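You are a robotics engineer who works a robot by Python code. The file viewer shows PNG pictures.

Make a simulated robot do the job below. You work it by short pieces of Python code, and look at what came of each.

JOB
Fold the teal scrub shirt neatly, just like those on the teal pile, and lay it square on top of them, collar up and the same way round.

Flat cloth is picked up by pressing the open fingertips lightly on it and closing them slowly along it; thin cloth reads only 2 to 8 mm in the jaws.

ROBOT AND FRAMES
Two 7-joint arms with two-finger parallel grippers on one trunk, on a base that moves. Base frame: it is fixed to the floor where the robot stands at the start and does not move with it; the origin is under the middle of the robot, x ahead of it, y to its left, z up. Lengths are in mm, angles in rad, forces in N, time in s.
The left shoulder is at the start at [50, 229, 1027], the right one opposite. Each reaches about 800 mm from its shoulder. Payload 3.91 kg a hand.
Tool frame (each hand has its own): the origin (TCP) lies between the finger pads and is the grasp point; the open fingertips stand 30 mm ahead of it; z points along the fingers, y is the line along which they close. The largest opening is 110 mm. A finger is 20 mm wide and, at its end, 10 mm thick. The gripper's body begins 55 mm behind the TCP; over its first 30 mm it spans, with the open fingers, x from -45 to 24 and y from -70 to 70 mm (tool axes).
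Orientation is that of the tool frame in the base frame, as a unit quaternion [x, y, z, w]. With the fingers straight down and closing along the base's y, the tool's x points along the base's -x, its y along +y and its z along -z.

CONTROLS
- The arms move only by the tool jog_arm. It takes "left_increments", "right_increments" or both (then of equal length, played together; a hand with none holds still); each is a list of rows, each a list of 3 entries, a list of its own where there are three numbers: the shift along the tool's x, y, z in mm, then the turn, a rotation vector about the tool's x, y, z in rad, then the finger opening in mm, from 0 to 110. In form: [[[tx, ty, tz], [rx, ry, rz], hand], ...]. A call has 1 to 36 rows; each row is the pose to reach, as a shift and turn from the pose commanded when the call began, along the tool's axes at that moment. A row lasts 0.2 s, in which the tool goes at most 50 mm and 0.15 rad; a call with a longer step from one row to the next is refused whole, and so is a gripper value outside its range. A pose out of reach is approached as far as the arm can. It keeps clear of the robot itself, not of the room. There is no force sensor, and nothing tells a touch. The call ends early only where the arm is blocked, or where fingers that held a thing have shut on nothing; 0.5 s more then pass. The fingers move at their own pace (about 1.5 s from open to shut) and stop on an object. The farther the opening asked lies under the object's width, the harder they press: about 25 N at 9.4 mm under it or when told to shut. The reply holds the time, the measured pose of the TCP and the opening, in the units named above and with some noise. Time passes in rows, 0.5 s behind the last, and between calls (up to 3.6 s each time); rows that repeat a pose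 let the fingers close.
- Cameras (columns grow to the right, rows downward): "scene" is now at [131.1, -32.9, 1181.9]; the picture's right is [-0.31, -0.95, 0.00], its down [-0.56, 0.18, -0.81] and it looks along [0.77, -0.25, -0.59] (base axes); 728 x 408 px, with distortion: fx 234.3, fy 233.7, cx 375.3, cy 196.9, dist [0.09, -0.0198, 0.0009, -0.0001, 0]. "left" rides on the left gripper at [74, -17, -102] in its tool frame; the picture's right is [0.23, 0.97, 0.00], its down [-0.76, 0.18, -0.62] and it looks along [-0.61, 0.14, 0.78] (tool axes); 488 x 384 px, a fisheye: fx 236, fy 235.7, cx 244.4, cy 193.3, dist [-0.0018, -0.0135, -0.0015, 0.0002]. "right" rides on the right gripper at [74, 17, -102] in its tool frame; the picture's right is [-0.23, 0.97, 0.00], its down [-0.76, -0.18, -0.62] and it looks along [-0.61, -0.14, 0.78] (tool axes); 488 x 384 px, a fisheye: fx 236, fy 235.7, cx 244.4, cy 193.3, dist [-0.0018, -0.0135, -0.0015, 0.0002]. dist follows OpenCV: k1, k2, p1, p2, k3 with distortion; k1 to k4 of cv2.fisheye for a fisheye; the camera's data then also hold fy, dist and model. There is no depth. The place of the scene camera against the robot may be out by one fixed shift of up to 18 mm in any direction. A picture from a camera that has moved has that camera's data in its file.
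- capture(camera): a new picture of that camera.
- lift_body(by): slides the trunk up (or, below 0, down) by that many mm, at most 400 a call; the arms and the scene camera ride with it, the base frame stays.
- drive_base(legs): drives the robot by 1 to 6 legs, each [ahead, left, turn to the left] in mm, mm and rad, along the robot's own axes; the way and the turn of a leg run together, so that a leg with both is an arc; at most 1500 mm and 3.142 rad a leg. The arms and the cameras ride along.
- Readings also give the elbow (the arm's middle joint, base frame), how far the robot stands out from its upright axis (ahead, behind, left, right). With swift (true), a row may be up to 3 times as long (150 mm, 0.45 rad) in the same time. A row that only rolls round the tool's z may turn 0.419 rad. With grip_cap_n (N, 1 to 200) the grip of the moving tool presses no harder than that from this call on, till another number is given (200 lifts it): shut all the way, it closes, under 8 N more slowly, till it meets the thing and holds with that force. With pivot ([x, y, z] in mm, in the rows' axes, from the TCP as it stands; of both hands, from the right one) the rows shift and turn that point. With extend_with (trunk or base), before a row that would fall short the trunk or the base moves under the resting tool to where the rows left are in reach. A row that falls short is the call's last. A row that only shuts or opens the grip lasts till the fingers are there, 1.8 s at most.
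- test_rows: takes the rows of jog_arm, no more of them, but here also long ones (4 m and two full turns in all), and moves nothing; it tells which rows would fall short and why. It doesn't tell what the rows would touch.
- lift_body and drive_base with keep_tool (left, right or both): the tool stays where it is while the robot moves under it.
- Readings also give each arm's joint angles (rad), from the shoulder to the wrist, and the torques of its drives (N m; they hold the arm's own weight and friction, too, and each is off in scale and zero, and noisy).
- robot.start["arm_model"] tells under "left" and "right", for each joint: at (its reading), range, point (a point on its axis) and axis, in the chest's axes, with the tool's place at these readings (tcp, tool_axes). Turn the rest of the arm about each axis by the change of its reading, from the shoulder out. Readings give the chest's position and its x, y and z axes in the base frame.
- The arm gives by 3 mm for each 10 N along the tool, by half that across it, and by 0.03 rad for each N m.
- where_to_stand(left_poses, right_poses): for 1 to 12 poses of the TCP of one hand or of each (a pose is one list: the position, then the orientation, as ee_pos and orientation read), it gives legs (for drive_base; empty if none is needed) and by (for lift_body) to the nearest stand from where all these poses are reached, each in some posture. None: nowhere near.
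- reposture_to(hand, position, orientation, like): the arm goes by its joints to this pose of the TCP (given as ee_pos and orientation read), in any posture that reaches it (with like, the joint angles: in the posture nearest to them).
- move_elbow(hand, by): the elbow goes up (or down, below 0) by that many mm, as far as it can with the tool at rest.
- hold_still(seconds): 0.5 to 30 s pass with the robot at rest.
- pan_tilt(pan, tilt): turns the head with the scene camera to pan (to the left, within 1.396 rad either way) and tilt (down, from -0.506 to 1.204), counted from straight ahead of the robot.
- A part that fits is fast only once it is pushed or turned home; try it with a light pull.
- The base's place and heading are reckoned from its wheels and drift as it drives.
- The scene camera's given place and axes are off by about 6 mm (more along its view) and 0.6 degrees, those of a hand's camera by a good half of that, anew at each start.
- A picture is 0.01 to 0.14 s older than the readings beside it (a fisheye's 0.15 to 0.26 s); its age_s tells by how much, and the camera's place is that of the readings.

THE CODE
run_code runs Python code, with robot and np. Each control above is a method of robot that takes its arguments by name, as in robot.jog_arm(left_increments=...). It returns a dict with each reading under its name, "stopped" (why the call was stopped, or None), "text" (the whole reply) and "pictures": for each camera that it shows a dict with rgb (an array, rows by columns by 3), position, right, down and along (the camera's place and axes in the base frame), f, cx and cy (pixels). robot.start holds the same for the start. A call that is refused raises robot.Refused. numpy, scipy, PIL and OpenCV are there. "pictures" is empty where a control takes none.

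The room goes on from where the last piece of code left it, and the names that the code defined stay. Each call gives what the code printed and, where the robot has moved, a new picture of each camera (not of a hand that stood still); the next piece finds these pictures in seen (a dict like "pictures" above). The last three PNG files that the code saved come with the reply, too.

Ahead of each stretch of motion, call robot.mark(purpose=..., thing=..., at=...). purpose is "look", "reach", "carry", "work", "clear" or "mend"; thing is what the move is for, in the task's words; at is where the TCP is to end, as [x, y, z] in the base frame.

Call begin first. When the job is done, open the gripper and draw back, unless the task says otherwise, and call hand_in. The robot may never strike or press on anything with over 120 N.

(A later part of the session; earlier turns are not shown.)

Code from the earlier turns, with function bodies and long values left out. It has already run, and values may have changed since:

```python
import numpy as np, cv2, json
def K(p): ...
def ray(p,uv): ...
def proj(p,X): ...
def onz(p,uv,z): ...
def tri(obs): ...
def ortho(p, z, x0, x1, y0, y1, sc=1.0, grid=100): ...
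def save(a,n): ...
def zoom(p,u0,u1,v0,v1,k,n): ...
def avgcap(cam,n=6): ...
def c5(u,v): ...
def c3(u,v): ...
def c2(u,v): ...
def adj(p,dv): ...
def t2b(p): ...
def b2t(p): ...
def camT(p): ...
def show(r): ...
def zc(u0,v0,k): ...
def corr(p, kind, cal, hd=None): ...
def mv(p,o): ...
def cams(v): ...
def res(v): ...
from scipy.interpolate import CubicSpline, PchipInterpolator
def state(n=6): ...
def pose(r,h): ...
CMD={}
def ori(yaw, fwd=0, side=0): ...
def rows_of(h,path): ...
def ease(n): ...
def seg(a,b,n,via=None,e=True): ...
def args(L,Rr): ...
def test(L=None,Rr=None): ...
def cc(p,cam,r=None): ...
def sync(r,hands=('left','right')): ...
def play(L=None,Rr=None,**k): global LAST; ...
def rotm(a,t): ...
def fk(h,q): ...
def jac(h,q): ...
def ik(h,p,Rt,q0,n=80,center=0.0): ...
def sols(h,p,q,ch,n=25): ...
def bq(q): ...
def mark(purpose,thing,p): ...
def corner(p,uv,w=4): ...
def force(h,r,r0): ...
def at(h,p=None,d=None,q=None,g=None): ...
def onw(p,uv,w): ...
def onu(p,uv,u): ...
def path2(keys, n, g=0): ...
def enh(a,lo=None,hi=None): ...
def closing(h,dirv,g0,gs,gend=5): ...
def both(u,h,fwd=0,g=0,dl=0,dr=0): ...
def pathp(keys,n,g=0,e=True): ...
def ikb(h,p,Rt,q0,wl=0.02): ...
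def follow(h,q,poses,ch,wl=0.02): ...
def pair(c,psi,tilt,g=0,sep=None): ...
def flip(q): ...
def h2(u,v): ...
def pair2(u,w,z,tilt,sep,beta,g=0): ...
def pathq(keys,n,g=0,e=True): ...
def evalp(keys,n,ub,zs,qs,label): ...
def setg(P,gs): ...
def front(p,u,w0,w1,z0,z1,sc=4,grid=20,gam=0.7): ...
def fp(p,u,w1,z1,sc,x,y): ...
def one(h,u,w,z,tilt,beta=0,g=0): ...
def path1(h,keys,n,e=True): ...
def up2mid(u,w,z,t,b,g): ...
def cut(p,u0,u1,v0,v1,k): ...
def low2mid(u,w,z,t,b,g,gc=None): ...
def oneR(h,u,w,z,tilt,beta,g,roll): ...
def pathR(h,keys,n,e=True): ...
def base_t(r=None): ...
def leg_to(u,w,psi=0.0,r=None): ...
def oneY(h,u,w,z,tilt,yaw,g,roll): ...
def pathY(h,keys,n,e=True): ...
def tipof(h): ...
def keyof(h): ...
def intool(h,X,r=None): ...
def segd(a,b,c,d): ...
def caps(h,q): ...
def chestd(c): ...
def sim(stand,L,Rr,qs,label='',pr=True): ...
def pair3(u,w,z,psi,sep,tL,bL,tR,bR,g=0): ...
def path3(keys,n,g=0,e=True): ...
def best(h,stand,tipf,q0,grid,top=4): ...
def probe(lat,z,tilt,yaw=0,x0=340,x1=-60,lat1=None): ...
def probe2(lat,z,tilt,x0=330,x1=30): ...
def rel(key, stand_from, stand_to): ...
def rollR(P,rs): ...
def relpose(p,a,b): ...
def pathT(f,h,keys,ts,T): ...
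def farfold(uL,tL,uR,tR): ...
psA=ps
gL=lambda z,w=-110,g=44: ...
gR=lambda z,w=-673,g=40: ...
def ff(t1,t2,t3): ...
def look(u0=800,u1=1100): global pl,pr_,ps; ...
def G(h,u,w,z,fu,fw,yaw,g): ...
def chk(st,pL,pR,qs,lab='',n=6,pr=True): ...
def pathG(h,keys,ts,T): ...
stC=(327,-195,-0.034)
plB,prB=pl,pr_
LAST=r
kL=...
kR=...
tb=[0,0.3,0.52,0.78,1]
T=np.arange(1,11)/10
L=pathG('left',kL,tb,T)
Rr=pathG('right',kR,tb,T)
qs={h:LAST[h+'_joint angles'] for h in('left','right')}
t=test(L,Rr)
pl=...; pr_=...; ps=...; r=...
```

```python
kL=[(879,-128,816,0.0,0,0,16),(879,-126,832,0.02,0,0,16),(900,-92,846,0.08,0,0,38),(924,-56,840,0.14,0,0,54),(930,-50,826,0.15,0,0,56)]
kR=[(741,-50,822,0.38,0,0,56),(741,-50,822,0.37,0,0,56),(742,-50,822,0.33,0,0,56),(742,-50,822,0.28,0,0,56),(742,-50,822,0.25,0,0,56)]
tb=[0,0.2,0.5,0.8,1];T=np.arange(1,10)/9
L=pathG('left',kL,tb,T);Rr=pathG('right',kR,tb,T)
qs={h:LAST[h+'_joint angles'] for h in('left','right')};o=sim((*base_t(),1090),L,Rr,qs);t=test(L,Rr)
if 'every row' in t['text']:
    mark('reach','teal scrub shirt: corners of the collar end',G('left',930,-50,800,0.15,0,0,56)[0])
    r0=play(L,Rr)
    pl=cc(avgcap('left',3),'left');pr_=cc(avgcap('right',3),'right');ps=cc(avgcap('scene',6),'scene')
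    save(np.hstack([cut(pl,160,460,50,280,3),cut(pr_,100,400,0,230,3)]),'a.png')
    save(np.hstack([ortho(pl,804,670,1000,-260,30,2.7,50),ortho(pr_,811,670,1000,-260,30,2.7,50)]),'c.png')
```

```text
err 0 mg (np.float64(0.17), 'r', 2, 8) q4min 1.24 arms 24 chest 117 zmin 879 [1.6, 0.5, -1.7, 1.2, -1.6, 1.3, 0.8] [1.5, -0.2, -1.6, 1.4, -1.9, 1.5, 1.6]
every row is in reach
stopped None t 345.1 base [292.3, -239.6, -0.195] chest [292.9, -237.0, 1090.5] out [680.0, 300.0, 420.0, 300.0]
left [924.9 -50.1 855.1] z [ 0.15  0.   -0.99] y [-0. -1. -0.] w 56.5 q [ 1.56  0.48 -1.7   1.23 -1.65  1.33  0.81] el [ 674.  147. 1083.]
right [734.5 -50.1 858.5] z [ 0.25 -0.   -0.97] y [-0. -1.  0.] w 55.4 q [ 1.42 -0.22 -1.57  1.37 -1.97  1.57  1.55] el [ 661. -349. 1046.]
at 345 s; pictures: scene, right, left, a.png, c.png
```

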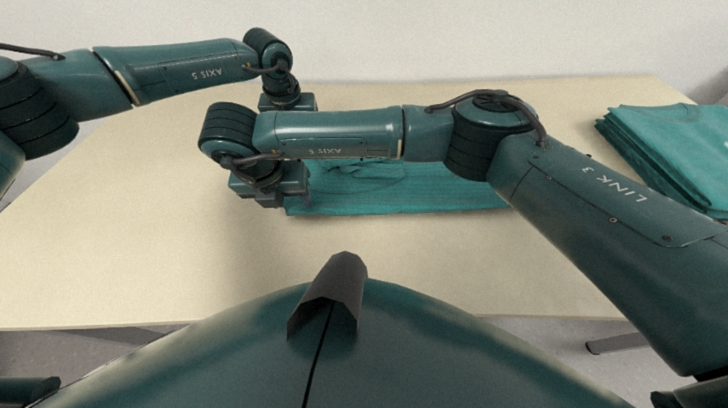

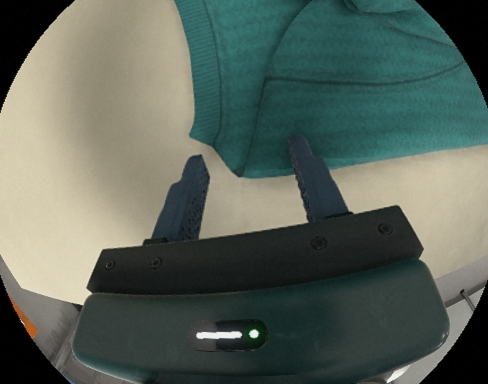

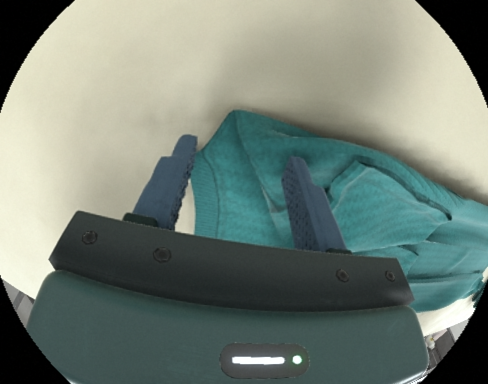

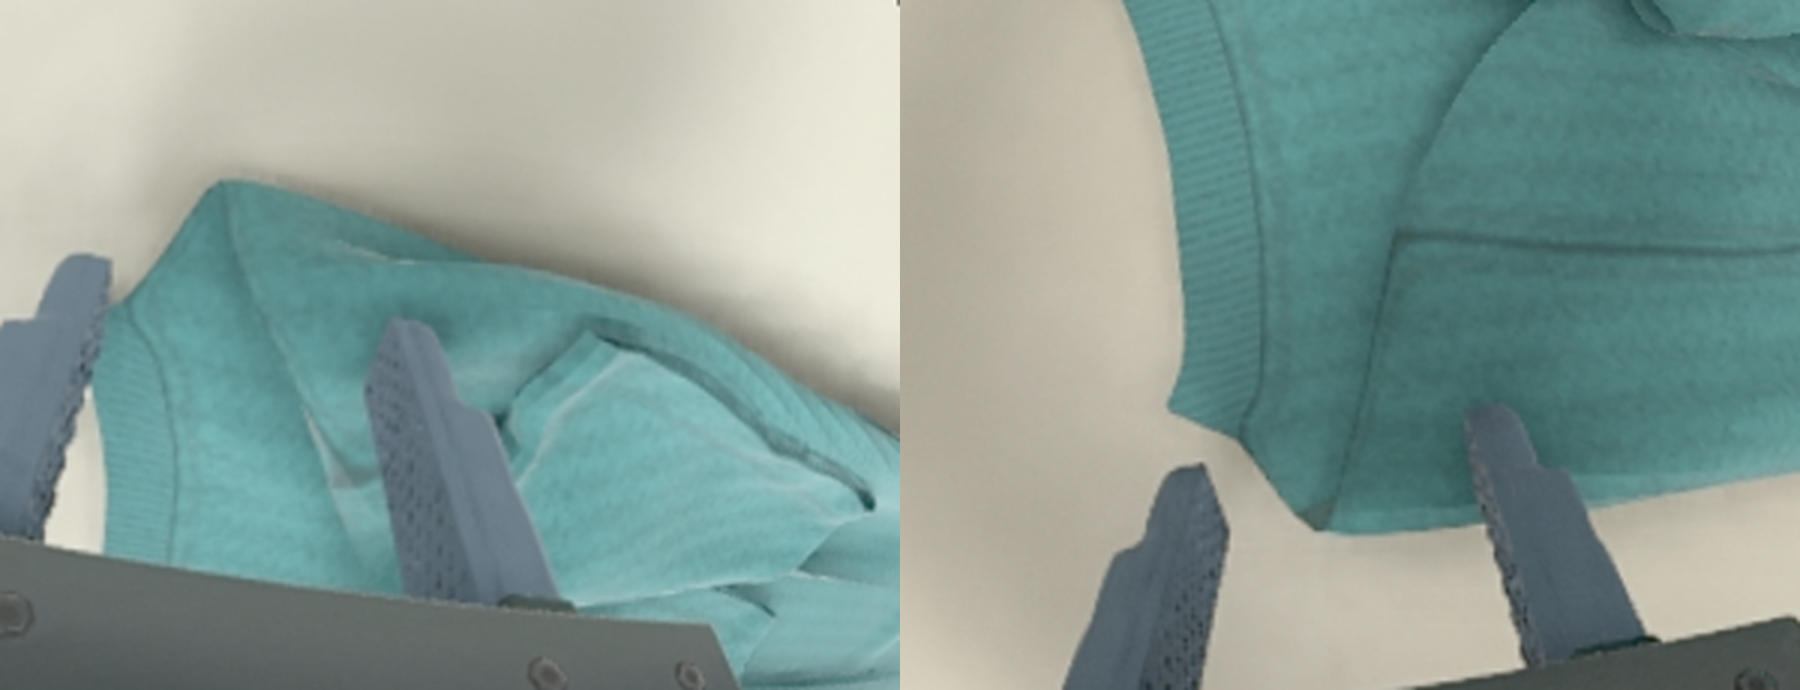

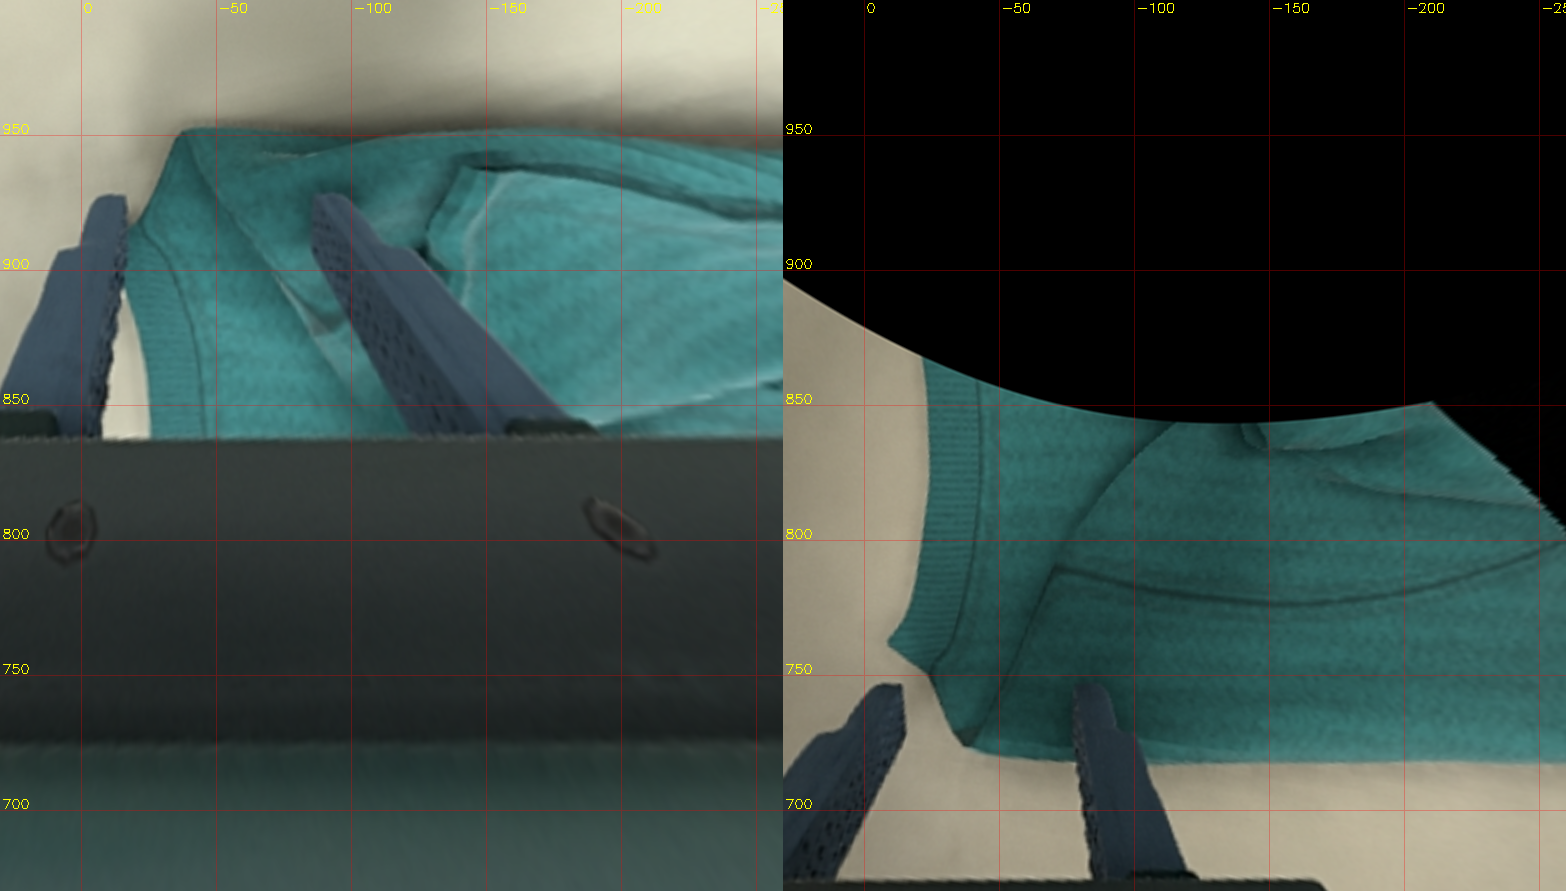

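```python
gL=lambda z,s=-0.07: G('left',930,-51,z,0.15,s,0,56)
gR=lambda z,s=-0.07: G('right',743,-50,z,0.2,s,0,56)
L=seg(CMD['left'],gL(802),4);Rr=seg(CMD['right'],gR(802),4)
t=test(L,Rr)
if 'every row' in t['text']:
    r=play(L,Rr);print(force('left',r,r0),force('right',r,r0),CMD['left'][0],CMD['right'][0])
    pl=cc(avgcap('left',2),'left');pr_=cc(avgcap('right',2),'right')
    save(np.hstack([cut(pl,110,380,40,260,3),cut(pr_,110,380,40,260,3)]),'a.png')
```

```text
every row is in reach
stopped None t 347.4 base [292.3, -239.6, -0.195] chest [292.8, -237.0, 1090.5] out [680.0, 300.0, 430.0, 300.0]
left [925.  -48.8 832. ] z [ 0.15 -0.07 -0.99] y [-0.01 -1.    0.07] w 55.6 q [ 1.5   0.51 -1.69  1.23 -1.64  1.25  0.78] el [ 669.  155. 1068.]
right [737.9 -48.5 838.4] z [ 0.2  -0.07 -0.98] y [-0.01 -1.    0.07] w 55.5 q [ 1.4  -0.28 -1.6   1.25 -1.94  1.59  1.5 ] el [ 656. -333. 1038.]
[-0.1  0.8  2.4] [ 0.1 -1.   1.6] [925.528 -48.902 831.59 ] [737.055 -47.902 838.63 ]
at 347 s; pictures: scene, right, left, a.png
```

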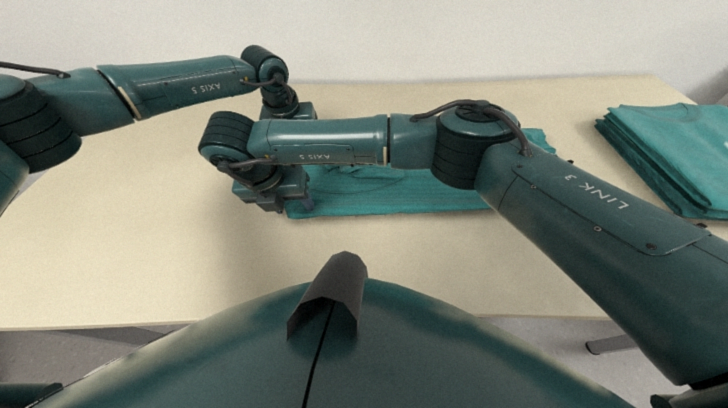

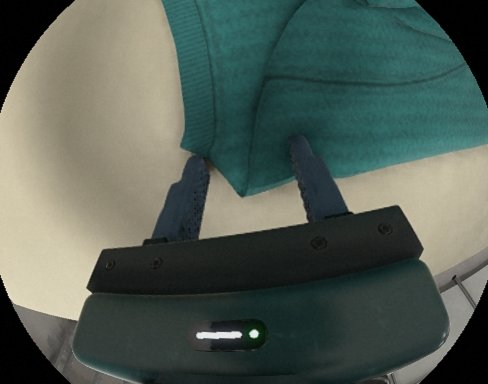

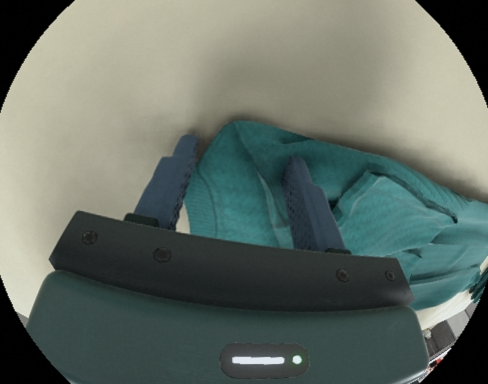

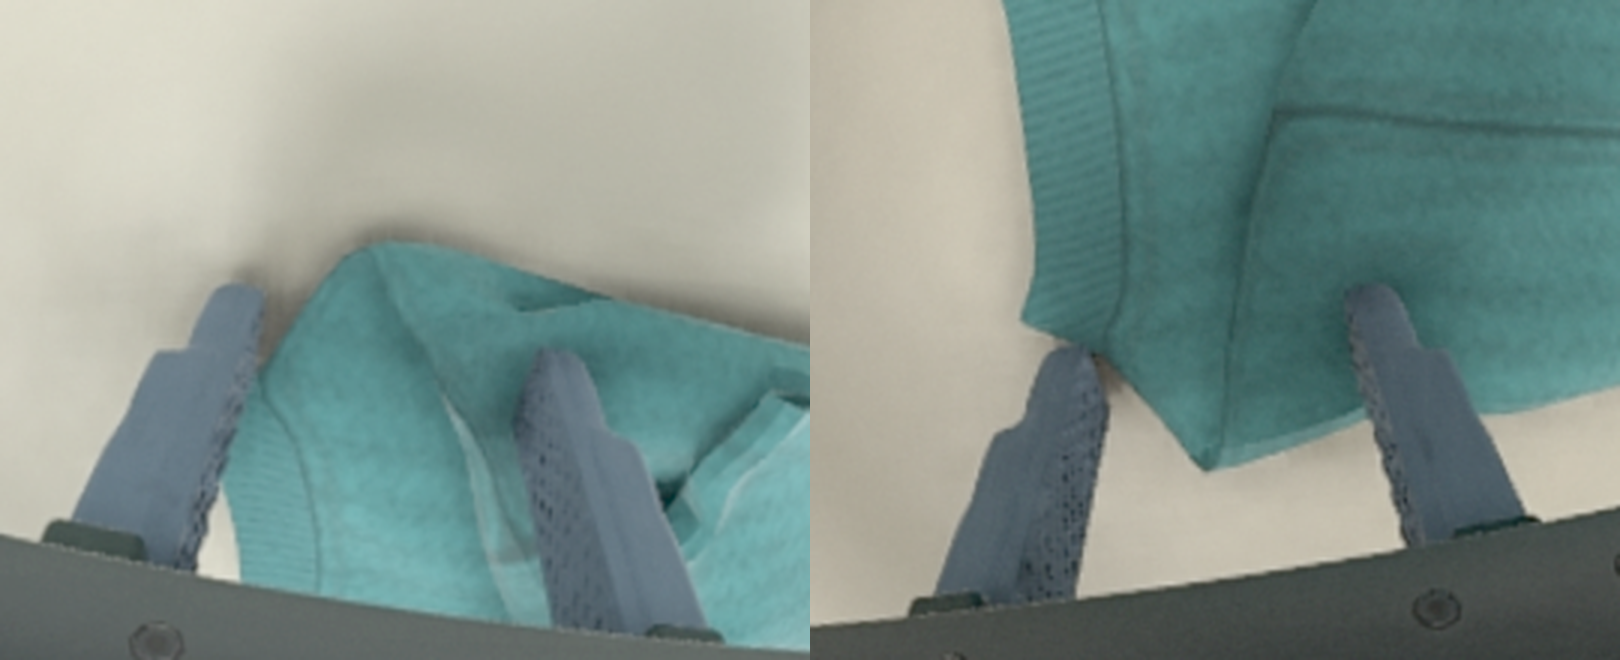

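```python
r=play([gL(799.5),gL(798)],[gR(799.5),gR(797.5)]);fl,fr=force('left',r,r0),force('right',r,r0);print(fl,fr,CMD['left'][0],CMD['right'][0])
if fl[2]<25 and fr[2]<25:
    gs=[50,43,36,29,22,15,9,0,0]
    L=[G('left',930,-51-(56-max(g,8))/2,798-0.03*(56-max(g,8)),0.15,-0.07*max(g,8)/56,0,g) for g in gs]
    Rr=[G('right',743,-50-(56-max(g,8))/2,797.5-0.03*(56-max(g,8)),0.2,-0.07*max(g,8)/56,0,g) for g in gs]
    r=play(L,Rr);print(force('left',r,r0),force('right',r,r0))
pl=cc(avgcap('left',2),'left');pr_=cc(avgcap('right',2),'right')
save(np.hstack([cut(pl,110,380,40,260,3),cut(pr_,110,380,40,260,3)]),'a.png')
```

```text
stopped None t 348.0 base [292.3, -239.6, -0.195] chest [292.3, -237.0, 1090.6] out [680.0, 300.0, 430.0, 300.0]
left [925.  -49.2 830.6] z [ 0.15 -0.07 -0.99] y [-0.01 -1.    0.07] w 55.6 q [ 1.49  0.51 -1.69  1.23 -1.64  1.25  0.78] el [ 670.  155. 1067.]
right [737.6 -47.9 836.5] z [ 0.2  -0.07 -0.98] y [-0.01 -1.    0.07] w 55.5 q [ 1.39 -0.28 -1.61  1.25 -1.95  1.58  1.5 ] el [ 655. -332. 1038.]
[-1.6  1.7  7.5] [ 0.6 -1.5  6.6] [925.528 -48.902 827.59 ] [737.055 -47.902 834.13 ]
stopped None t 350.1 base [292.3, -239.6, -0.195] chest [291.5, -236.6, 1090.3] out [680.0, 300.0, 410.0, 300.0]
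left [925.6 -74.2 831.8] z [ 0.16 -0.01 -0.99] y [ 0.   -1.    0.02] w 4.5 q [ 1.51  0.42 -1.71  1.18 -1.67  1.28  0.84] el [ 680.  129. 1070.]
right [737.2 -72.5 838. ] z [ 0.2  -0.   -0.98] y [-0. -1.  0.] w 6.1 q [ 1.38 -0.15 -1.59  1.4  -1.96  1.54  1.52] el [ 663. -370. 1033.]
[ 1.3  2.  10.1] [2.3 2.7 9.3]
at 350 s; pictures: scene, right, left, a.png
```

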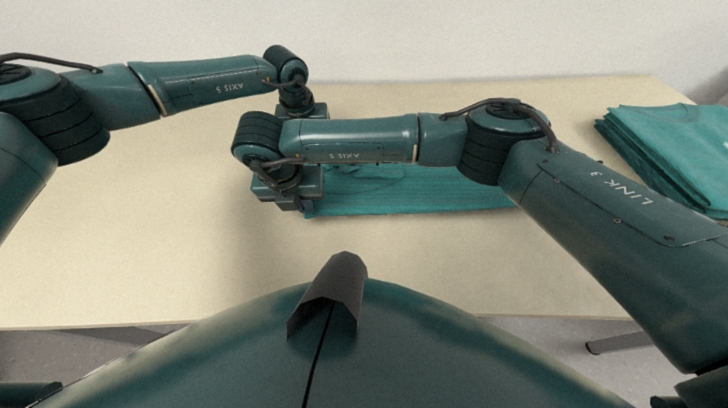

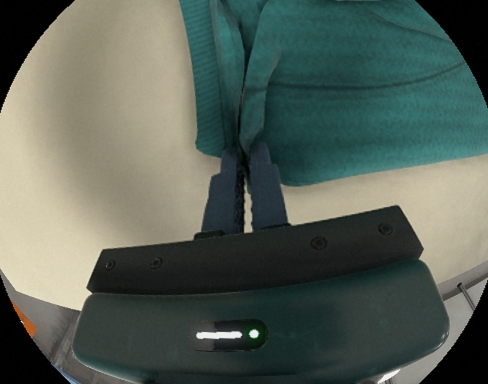

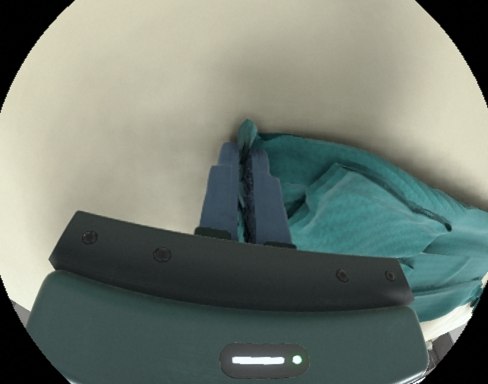

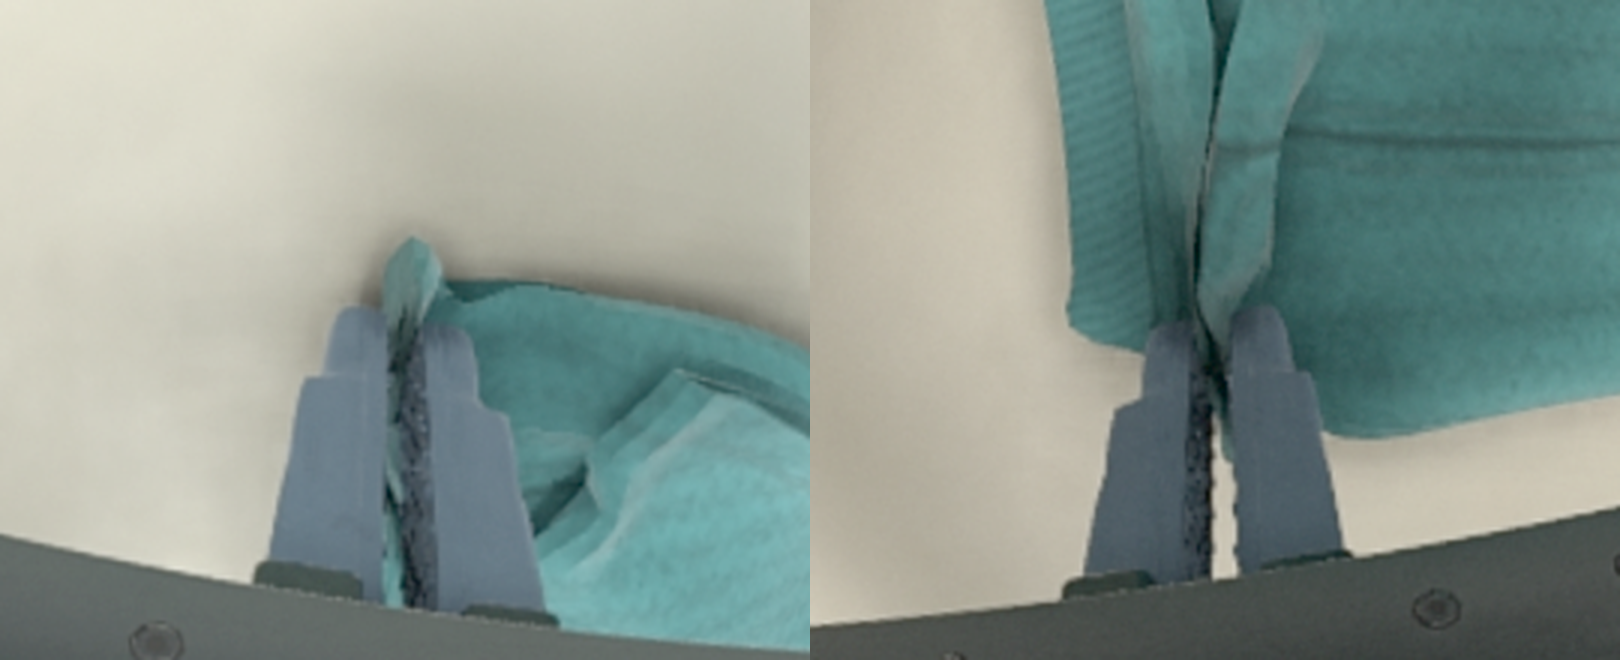

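```python
print(tipof('left'),tipof('right'))
def pairG(uc,w,z,tL,tR,s,g=0,sep=187,dw=1):
    return G('left',uc+sep/2,w,z,tL,s,0,g),G('right',uc-sep/2,w+dw,z,tR,s,0,g)
def pathP(keys,ts,T,g=0):
    f=PchipInterpolator(np.array(ts,float),np.array(keys,float));P=[pairG(*f(t),g=g) for t in T];return [p[0] for p in P],[p[1] for p in P]
kk=[(836.5,-75,797,0.15,0.2,-0.01),(838,-86,830,0.16,0.2,0),(842,-135,900,0.19,0.22,0.02),(848,-205,975,0.22,0.25,0.05)]
L,Rr=pathP(kk,[0,0.2,0.6,1],ease(14))
qs={h:LAST[h+'_joint angles'] for h in('left','right')};o=sim((*base_t(),1090),L,Rr,qs);t=test(L,Rr)
if 'every row' in t['text']:
    mark('work','teal scrub shirt: fold the collar end over onto the hem',[940,-635,850])
    r=play(L,Rr)
    ps=cc(avgcap('scene',4),'scene');save(cut(ps,220,620,60,260,4),'a.png')
```

```text
[930.   -75.   796.56] [743.   -74.   796.06]
 err 0 mg (np.float64(0.24), 'r', 2, 0) q4min 0.83 arms 28 chest 140 zmin 860 [1.8, 0.0, -1.8, 0.8, -1.4, 1.5, 0.9] [2.0, 0.3, -1.7, 1.8, -1.4, 1.4, 1.4]
every row is in reach
stopped None t 353.4 base [292.3, -239.6, -0.195] chest [293.0, -236.8, 1089.2] out [690.0, 300.0, 300.0, 350.0]
left [ 935.1 -206.3 1003.5] z [ 0.21  0.05 -0.98] y [ 0.01 -1.   -0.05] w 4.3 q [ 1.79 -0.   -1.64  0.81 -1.56  1.57  0.86] el [ 686.   -1. 1155.]
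right [ 748.1 -206.  1011.7] z [ 0.24  0.05 -0.97] y [ 0.02 -1.   -0.05] w 5.0 q [ 1.68  0.28 -1.35  1.8  -1.65  1.72  1.44] el [ 660. -505. 1127.]
at 354 s; pictures: scene, right, left, a.png
```

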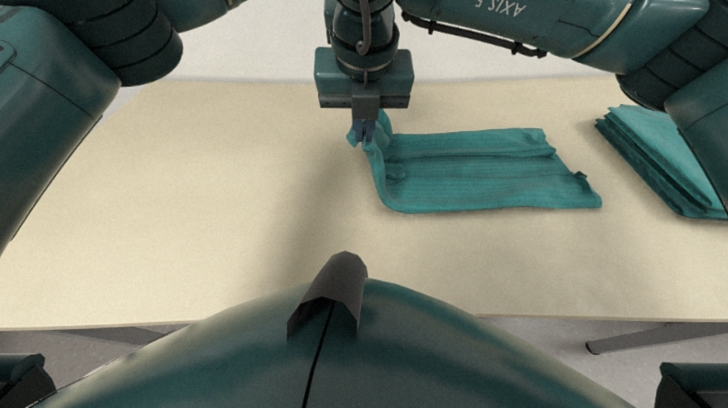

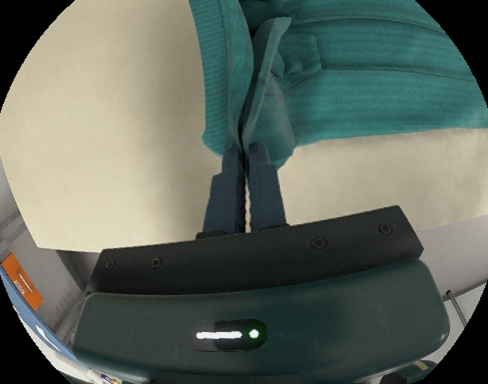

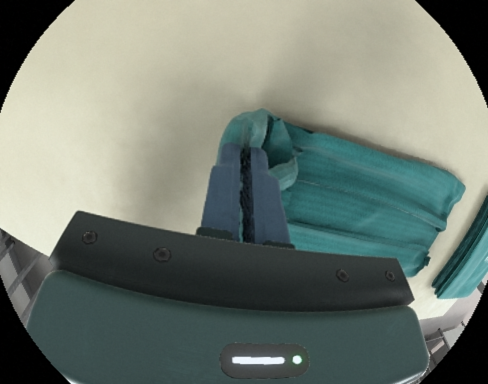

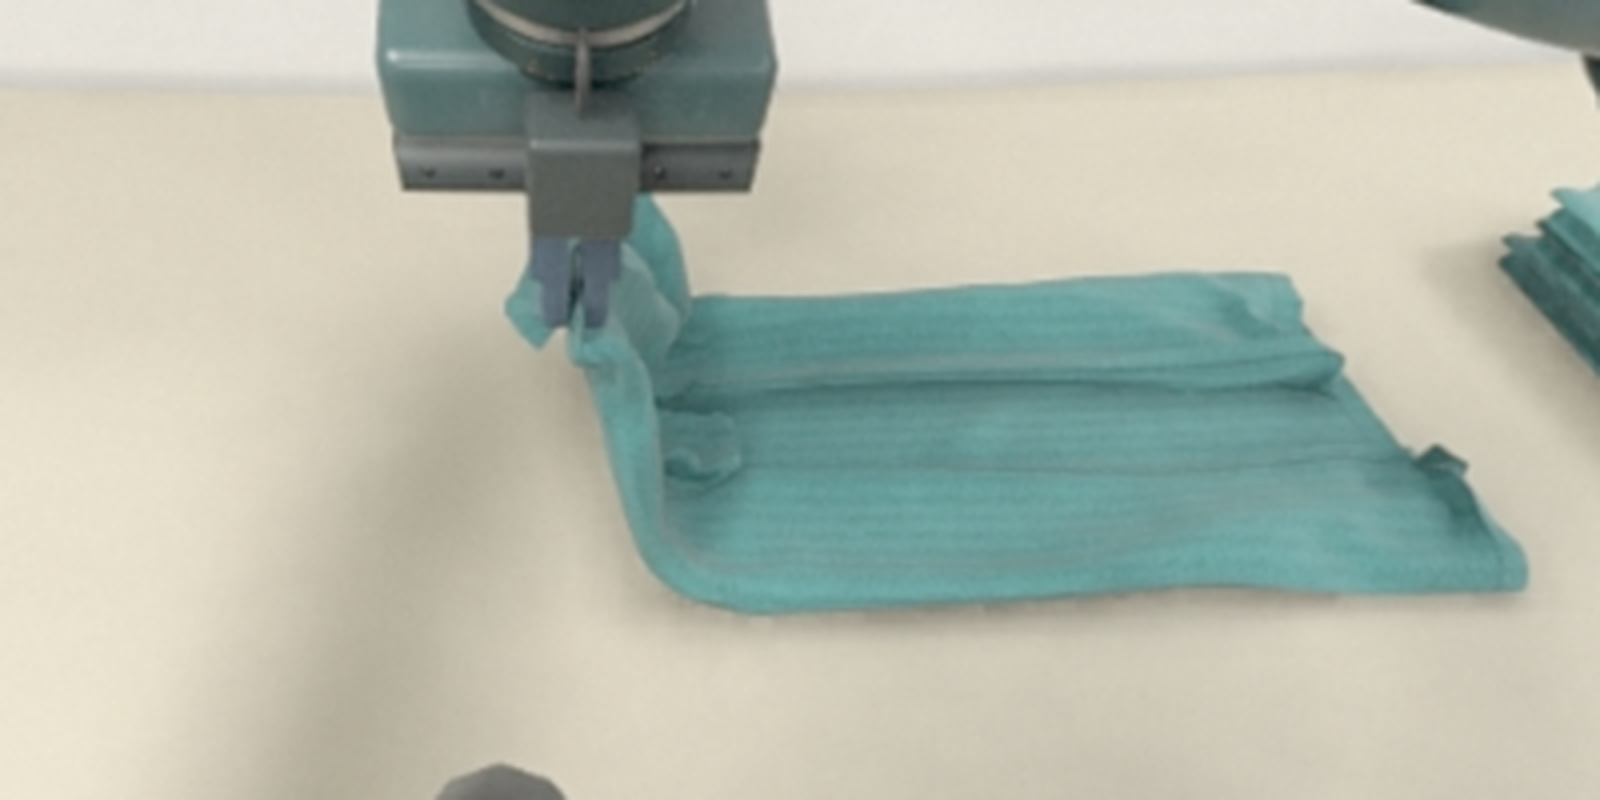

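```python
b=base_t();print(b)
r=robot.drive_base(legs=[leg_to(b[0]-0.035*305,b[1]-305,b[2]+0.008)]);LAST=r;sync(r);show(r);print(base_t(),tipof('left'),tipof('right'))
ps=cc(avgcap('scene',4),'scene');save(cut(ps,160,560,60,260,4),'a.png');save(ortho(ps,805,600,1200,-1150,-200,1.5,50),'b.png')
```

```text
(np.float64(323.85296244514313), np.float64(-194.85047784263892), -0.05000000000000002)
stopped None t 356.8 base [238.1, -536.7, -0.18] chest [239.0, -539.2, 1089.5] out [690.0, 300.0, 300.0, 350.0]
left [ 925.4 -504.4 1004. ] z [ 0.21  0.05 -0.98] y [ 0.02 -1.   -0.05] w 4.3 q [ 1.79 -0.   -1.64  0.82 -1.56  1.57  0.86] el [ 674. -302. 1155.]
right [ 739.1 -506.1 1011.2] z [ 0.25  0.05 -0.97] y [ 0.03 -1.   -0.05] w 5.0 q [ 1.68  0.28 -1.35  1.8  -1.66  1.71  1.44] el [ 656. -807. 1127.]
(np.float64(313.1504432138567), np.float64(-496.6641721676379), -0.035) [ 931.788 -502.854  974.73 ] [ 746.531 -504.473  974.885]
at 357 s; pictures: scene, right, left, a.png, b.png
```

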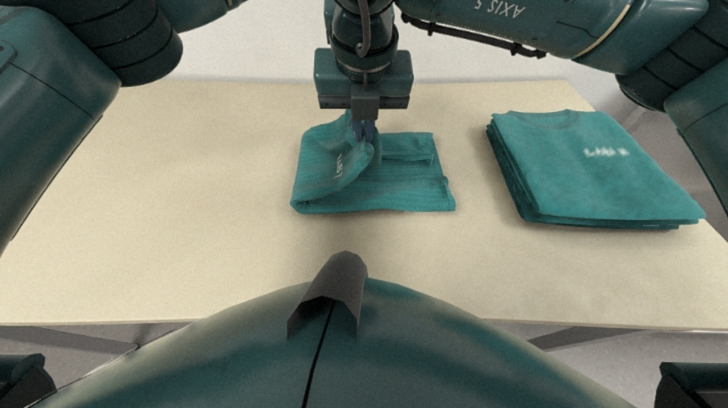

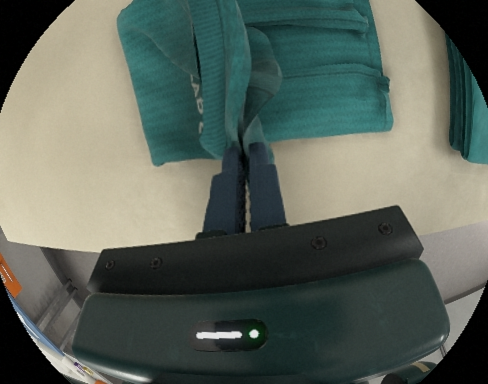

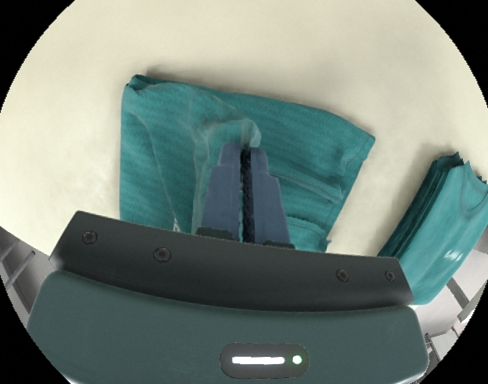

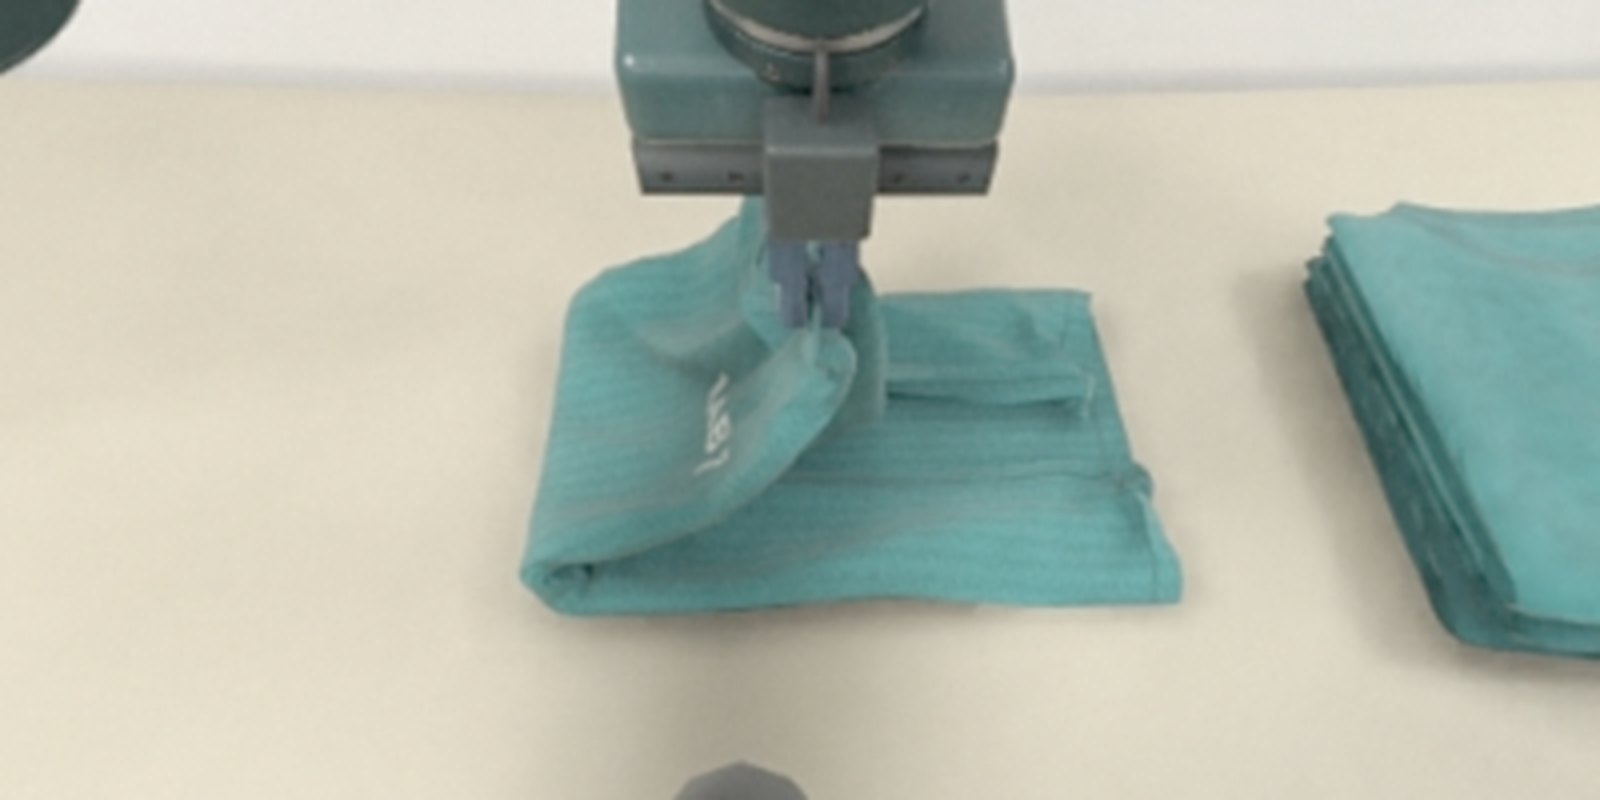

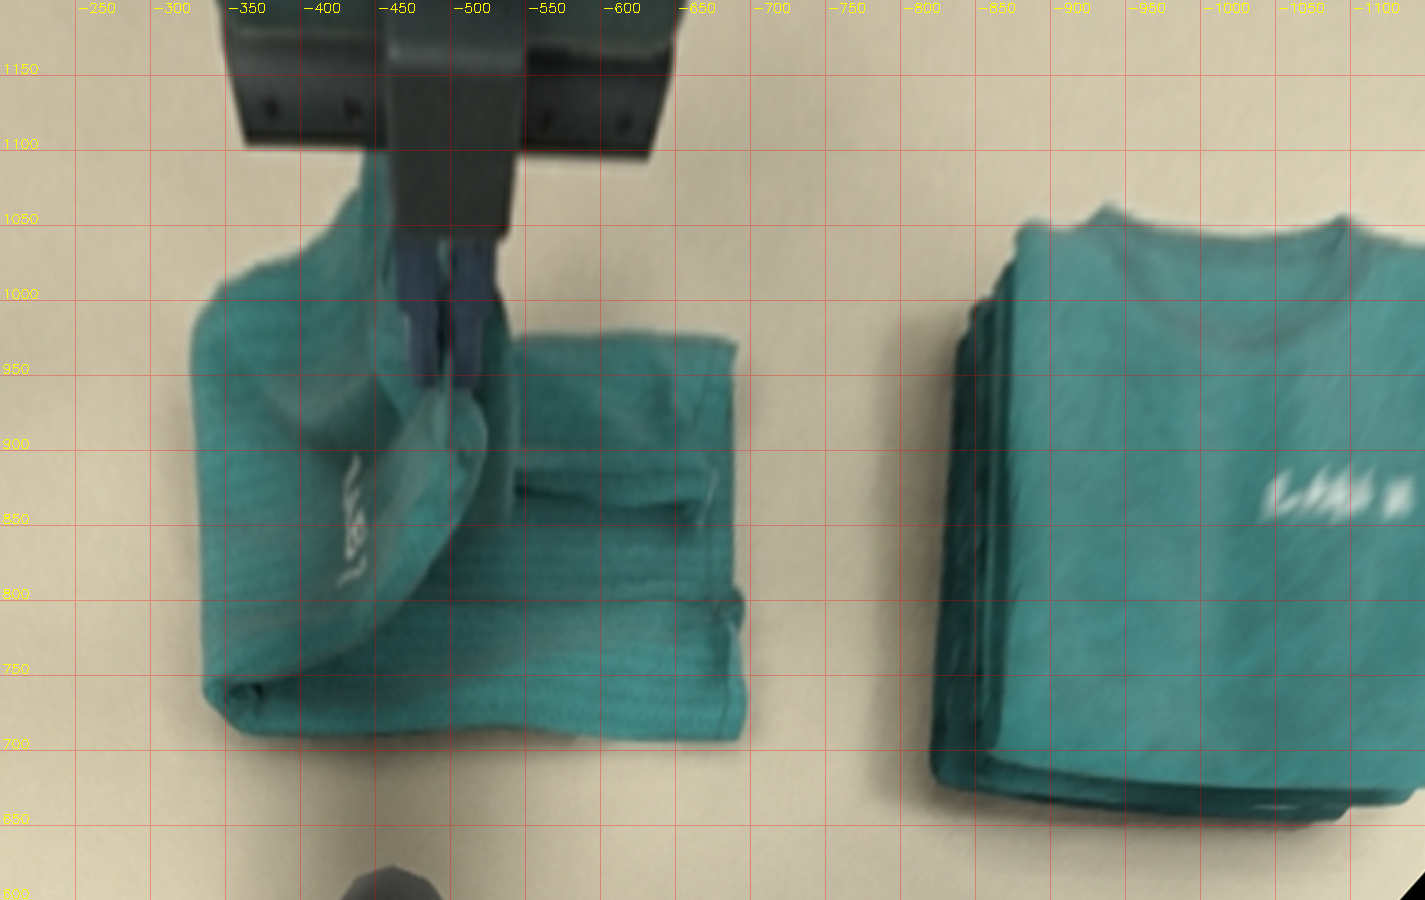

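```python
plC=cc(avgcap('left',3),'left');prC=cc(avgcap('right',3),'right');psC=ps
b=base_t()
r=robot.drive_base(legs=[leg_to(b[0]-0.035*140,b[1]-140,-0.035)],keep_tool='both');LAST=r;sync(r);show(r);print(base_t(),tipof('left'),tipof('right'))
ps=cc(avgcap('scene',4),'scene');pl=cc(avgcap('left',3),'left');pr_=cc(avgcap('right',3),'right')
save(cut(ps,160,560,60,260,4),'a.png');save(ortho(ps,805,600,1200,-1150,-200,1.5,50),'b.png')
save(np.hstack([ortho(pl,806,670,1020,-740,-300,1.8,50),ortho(pr_,813,670,1020,-740,-300,1.8,50)]),'c.png')
```

```text
stopped None t 360.4 base [216.3, -674.4, -0.176] chest [214.5, -674.0, 1089.6] out [680.0, 300.0, 400.0, 300.0]
left [ 925.6 -501.1 1004. ] z [ 0.21  0.05 -0.98] y [ 0.02 -1.   -0.05] w 4.3 q [ 1.8   0.39 -1.64  1.13 -1.58  1.56  0.77] el [ 657. -319. 1154.]
right [ 739.4 -503.2 1010.5] z [ 0.25  0.05 -0.97] y [ 0.03 -1.   -0.05] w 5.0 q [ 1.72 -0.16 -1.4   1.35 -1.7   1.67  1.45] el [ 652. -806. 1139.]
(np.float64(311.475822036978), np.float64(-636.0690703739562), -0.031) [ 931.965 -499.65   974.715] [ 746.768 -501.673  974.168]
at 361 s; pictures: scene, a.png, b.png, c.png
```

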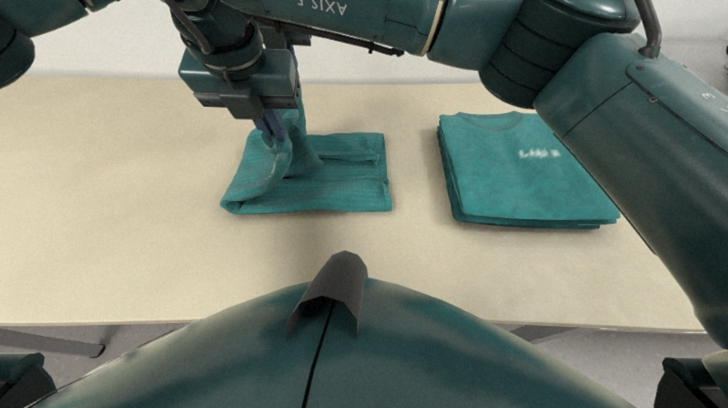

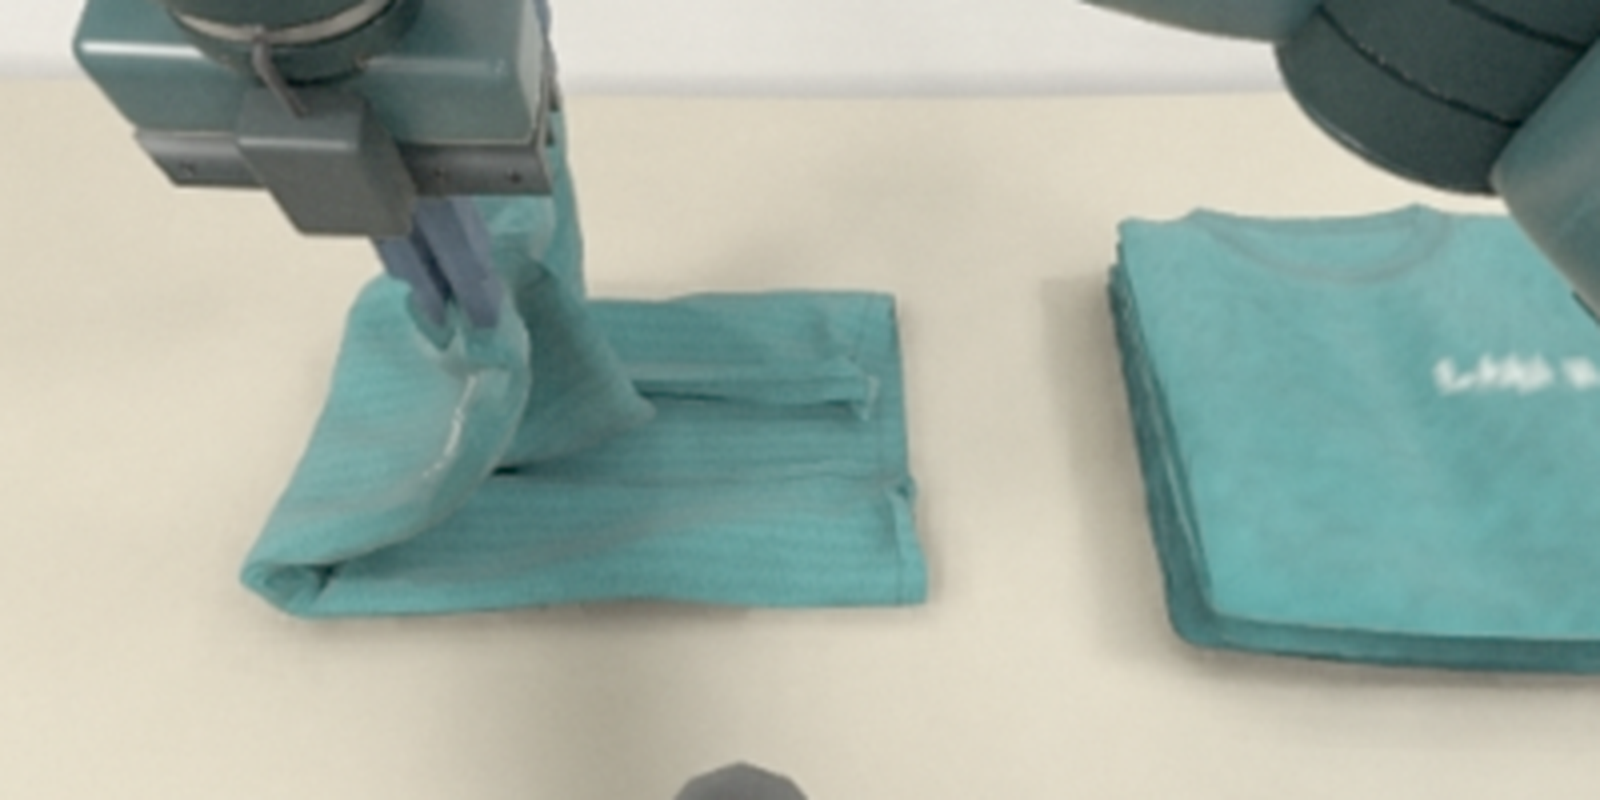

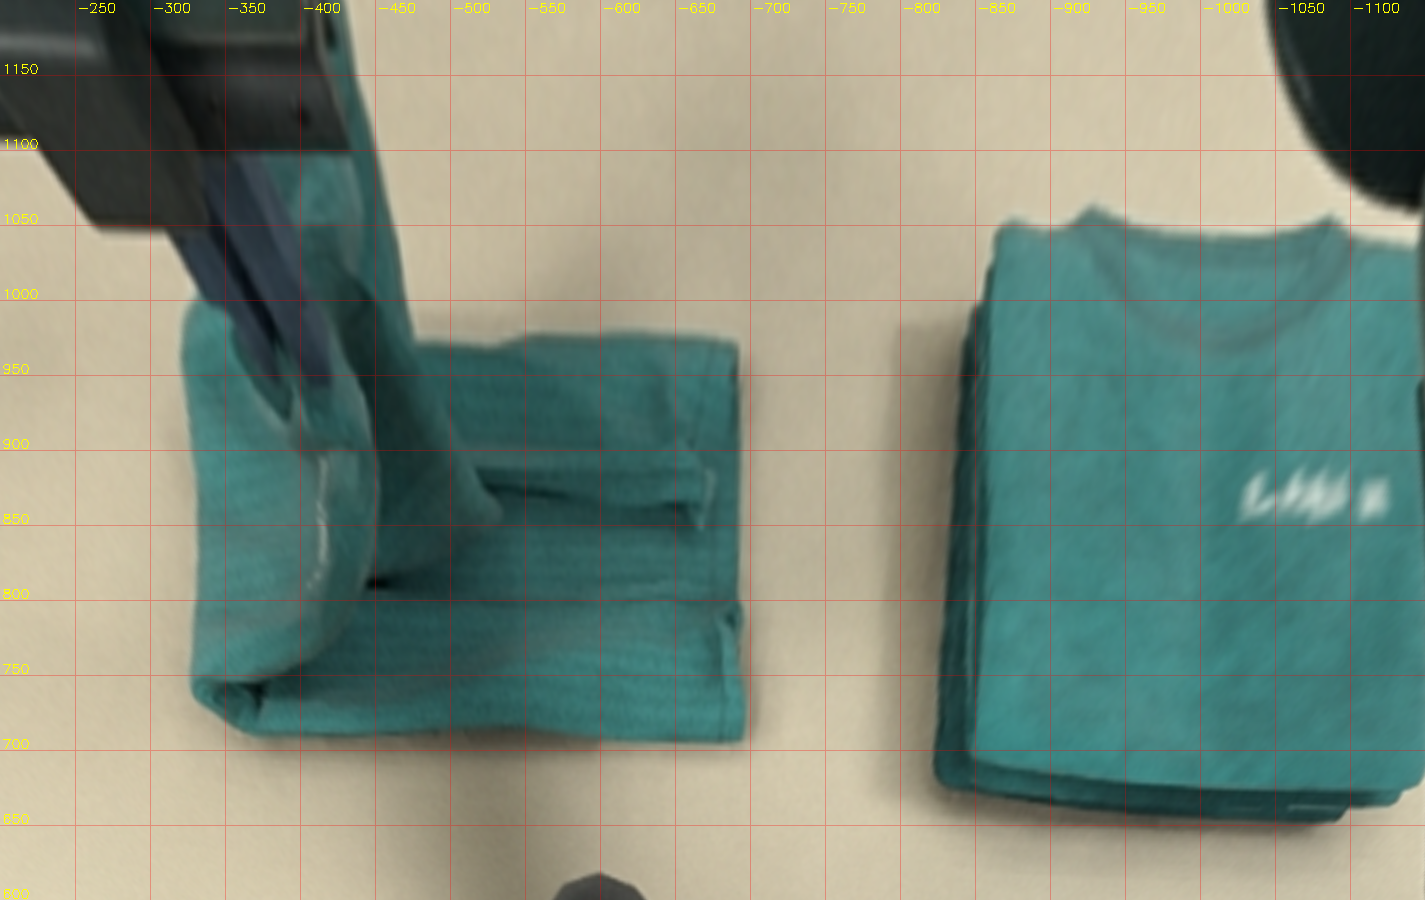

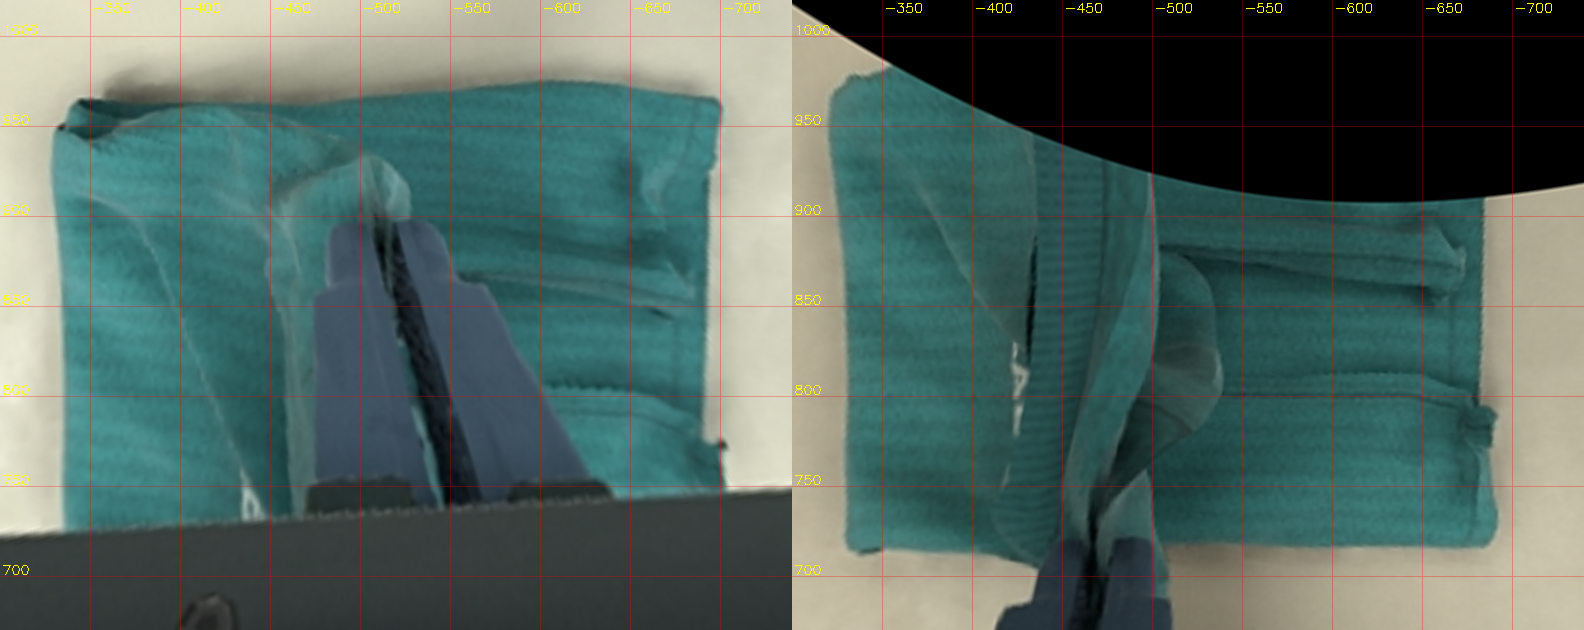

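```python
kk=[(839.4,-500,974.5,0.215,0.25,0.05),(841,-562,935,0.22,0.25,0.2),(843,-608,882,0.23,0.26,0.36),(844,-630,832,0.24,0.27,0.45)]
L,Rr=pathP(kk,[0,0.36,0.72,1],ease(14))
for i,p in enumerate(Rr): p[0]=p[0]+[0,-3+5*(i+1)/14,0]
qs={h:LAST[h+'_joint angles'] for h in('left','right')};o=sim((*base_t(),1090),L,Rr,qs);t=test(L,Rr)
def look2(w0=-760,w1=-300):
    global ps,pl,pr_
    ps=cc(avgcap('scene',5),'scene');pl=cc(avgcap('left',3),'left');pr_=cc(avgcap('right',3),'right')
    save(cut(ps,180,460,100,240,5),'a.png')
    save(np.hstack([cut(pl,60,400,0,260,2),cut(pr_,60,400,0,260,2)]),'b.png')
    save(np.hstack([ortho(pl,815,670,1020,w0,w1,1.8,50),ortho(pr_,822,670,1020,w0,w1,1.8,50)]),'c.png')
if 'every row' in t['text']:
    r=play(L,Rr);look2()
```

```text
err 3 mg (np.float64(0.0), 'l', 2, 13) q4min 0.22 arms 4 chest 116 zmin 862 [1.5, -0.4, -1.6, 0.2, -2.1, 1.6, 0.7] [1.5, 0.5, -1.7, 1.9, -1.9, 0.9, 1.4]
left hand would fall short: row 14 (row 14: joint 2 at its end (1 is at the shoulder); short by 7.0 mm and 0.017 rad; no clear posture reaches the last pose from here; it does with the base 71.0 mm ahead and -71.0 to the left and the trunk moved by 150.0; it does with the tool turned by [-0.175, -0.14, -0.122] rad about the base axes; with extend_with the robot looks for a place from which the rows are in reach)
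at 361 s; pictures: scene
```

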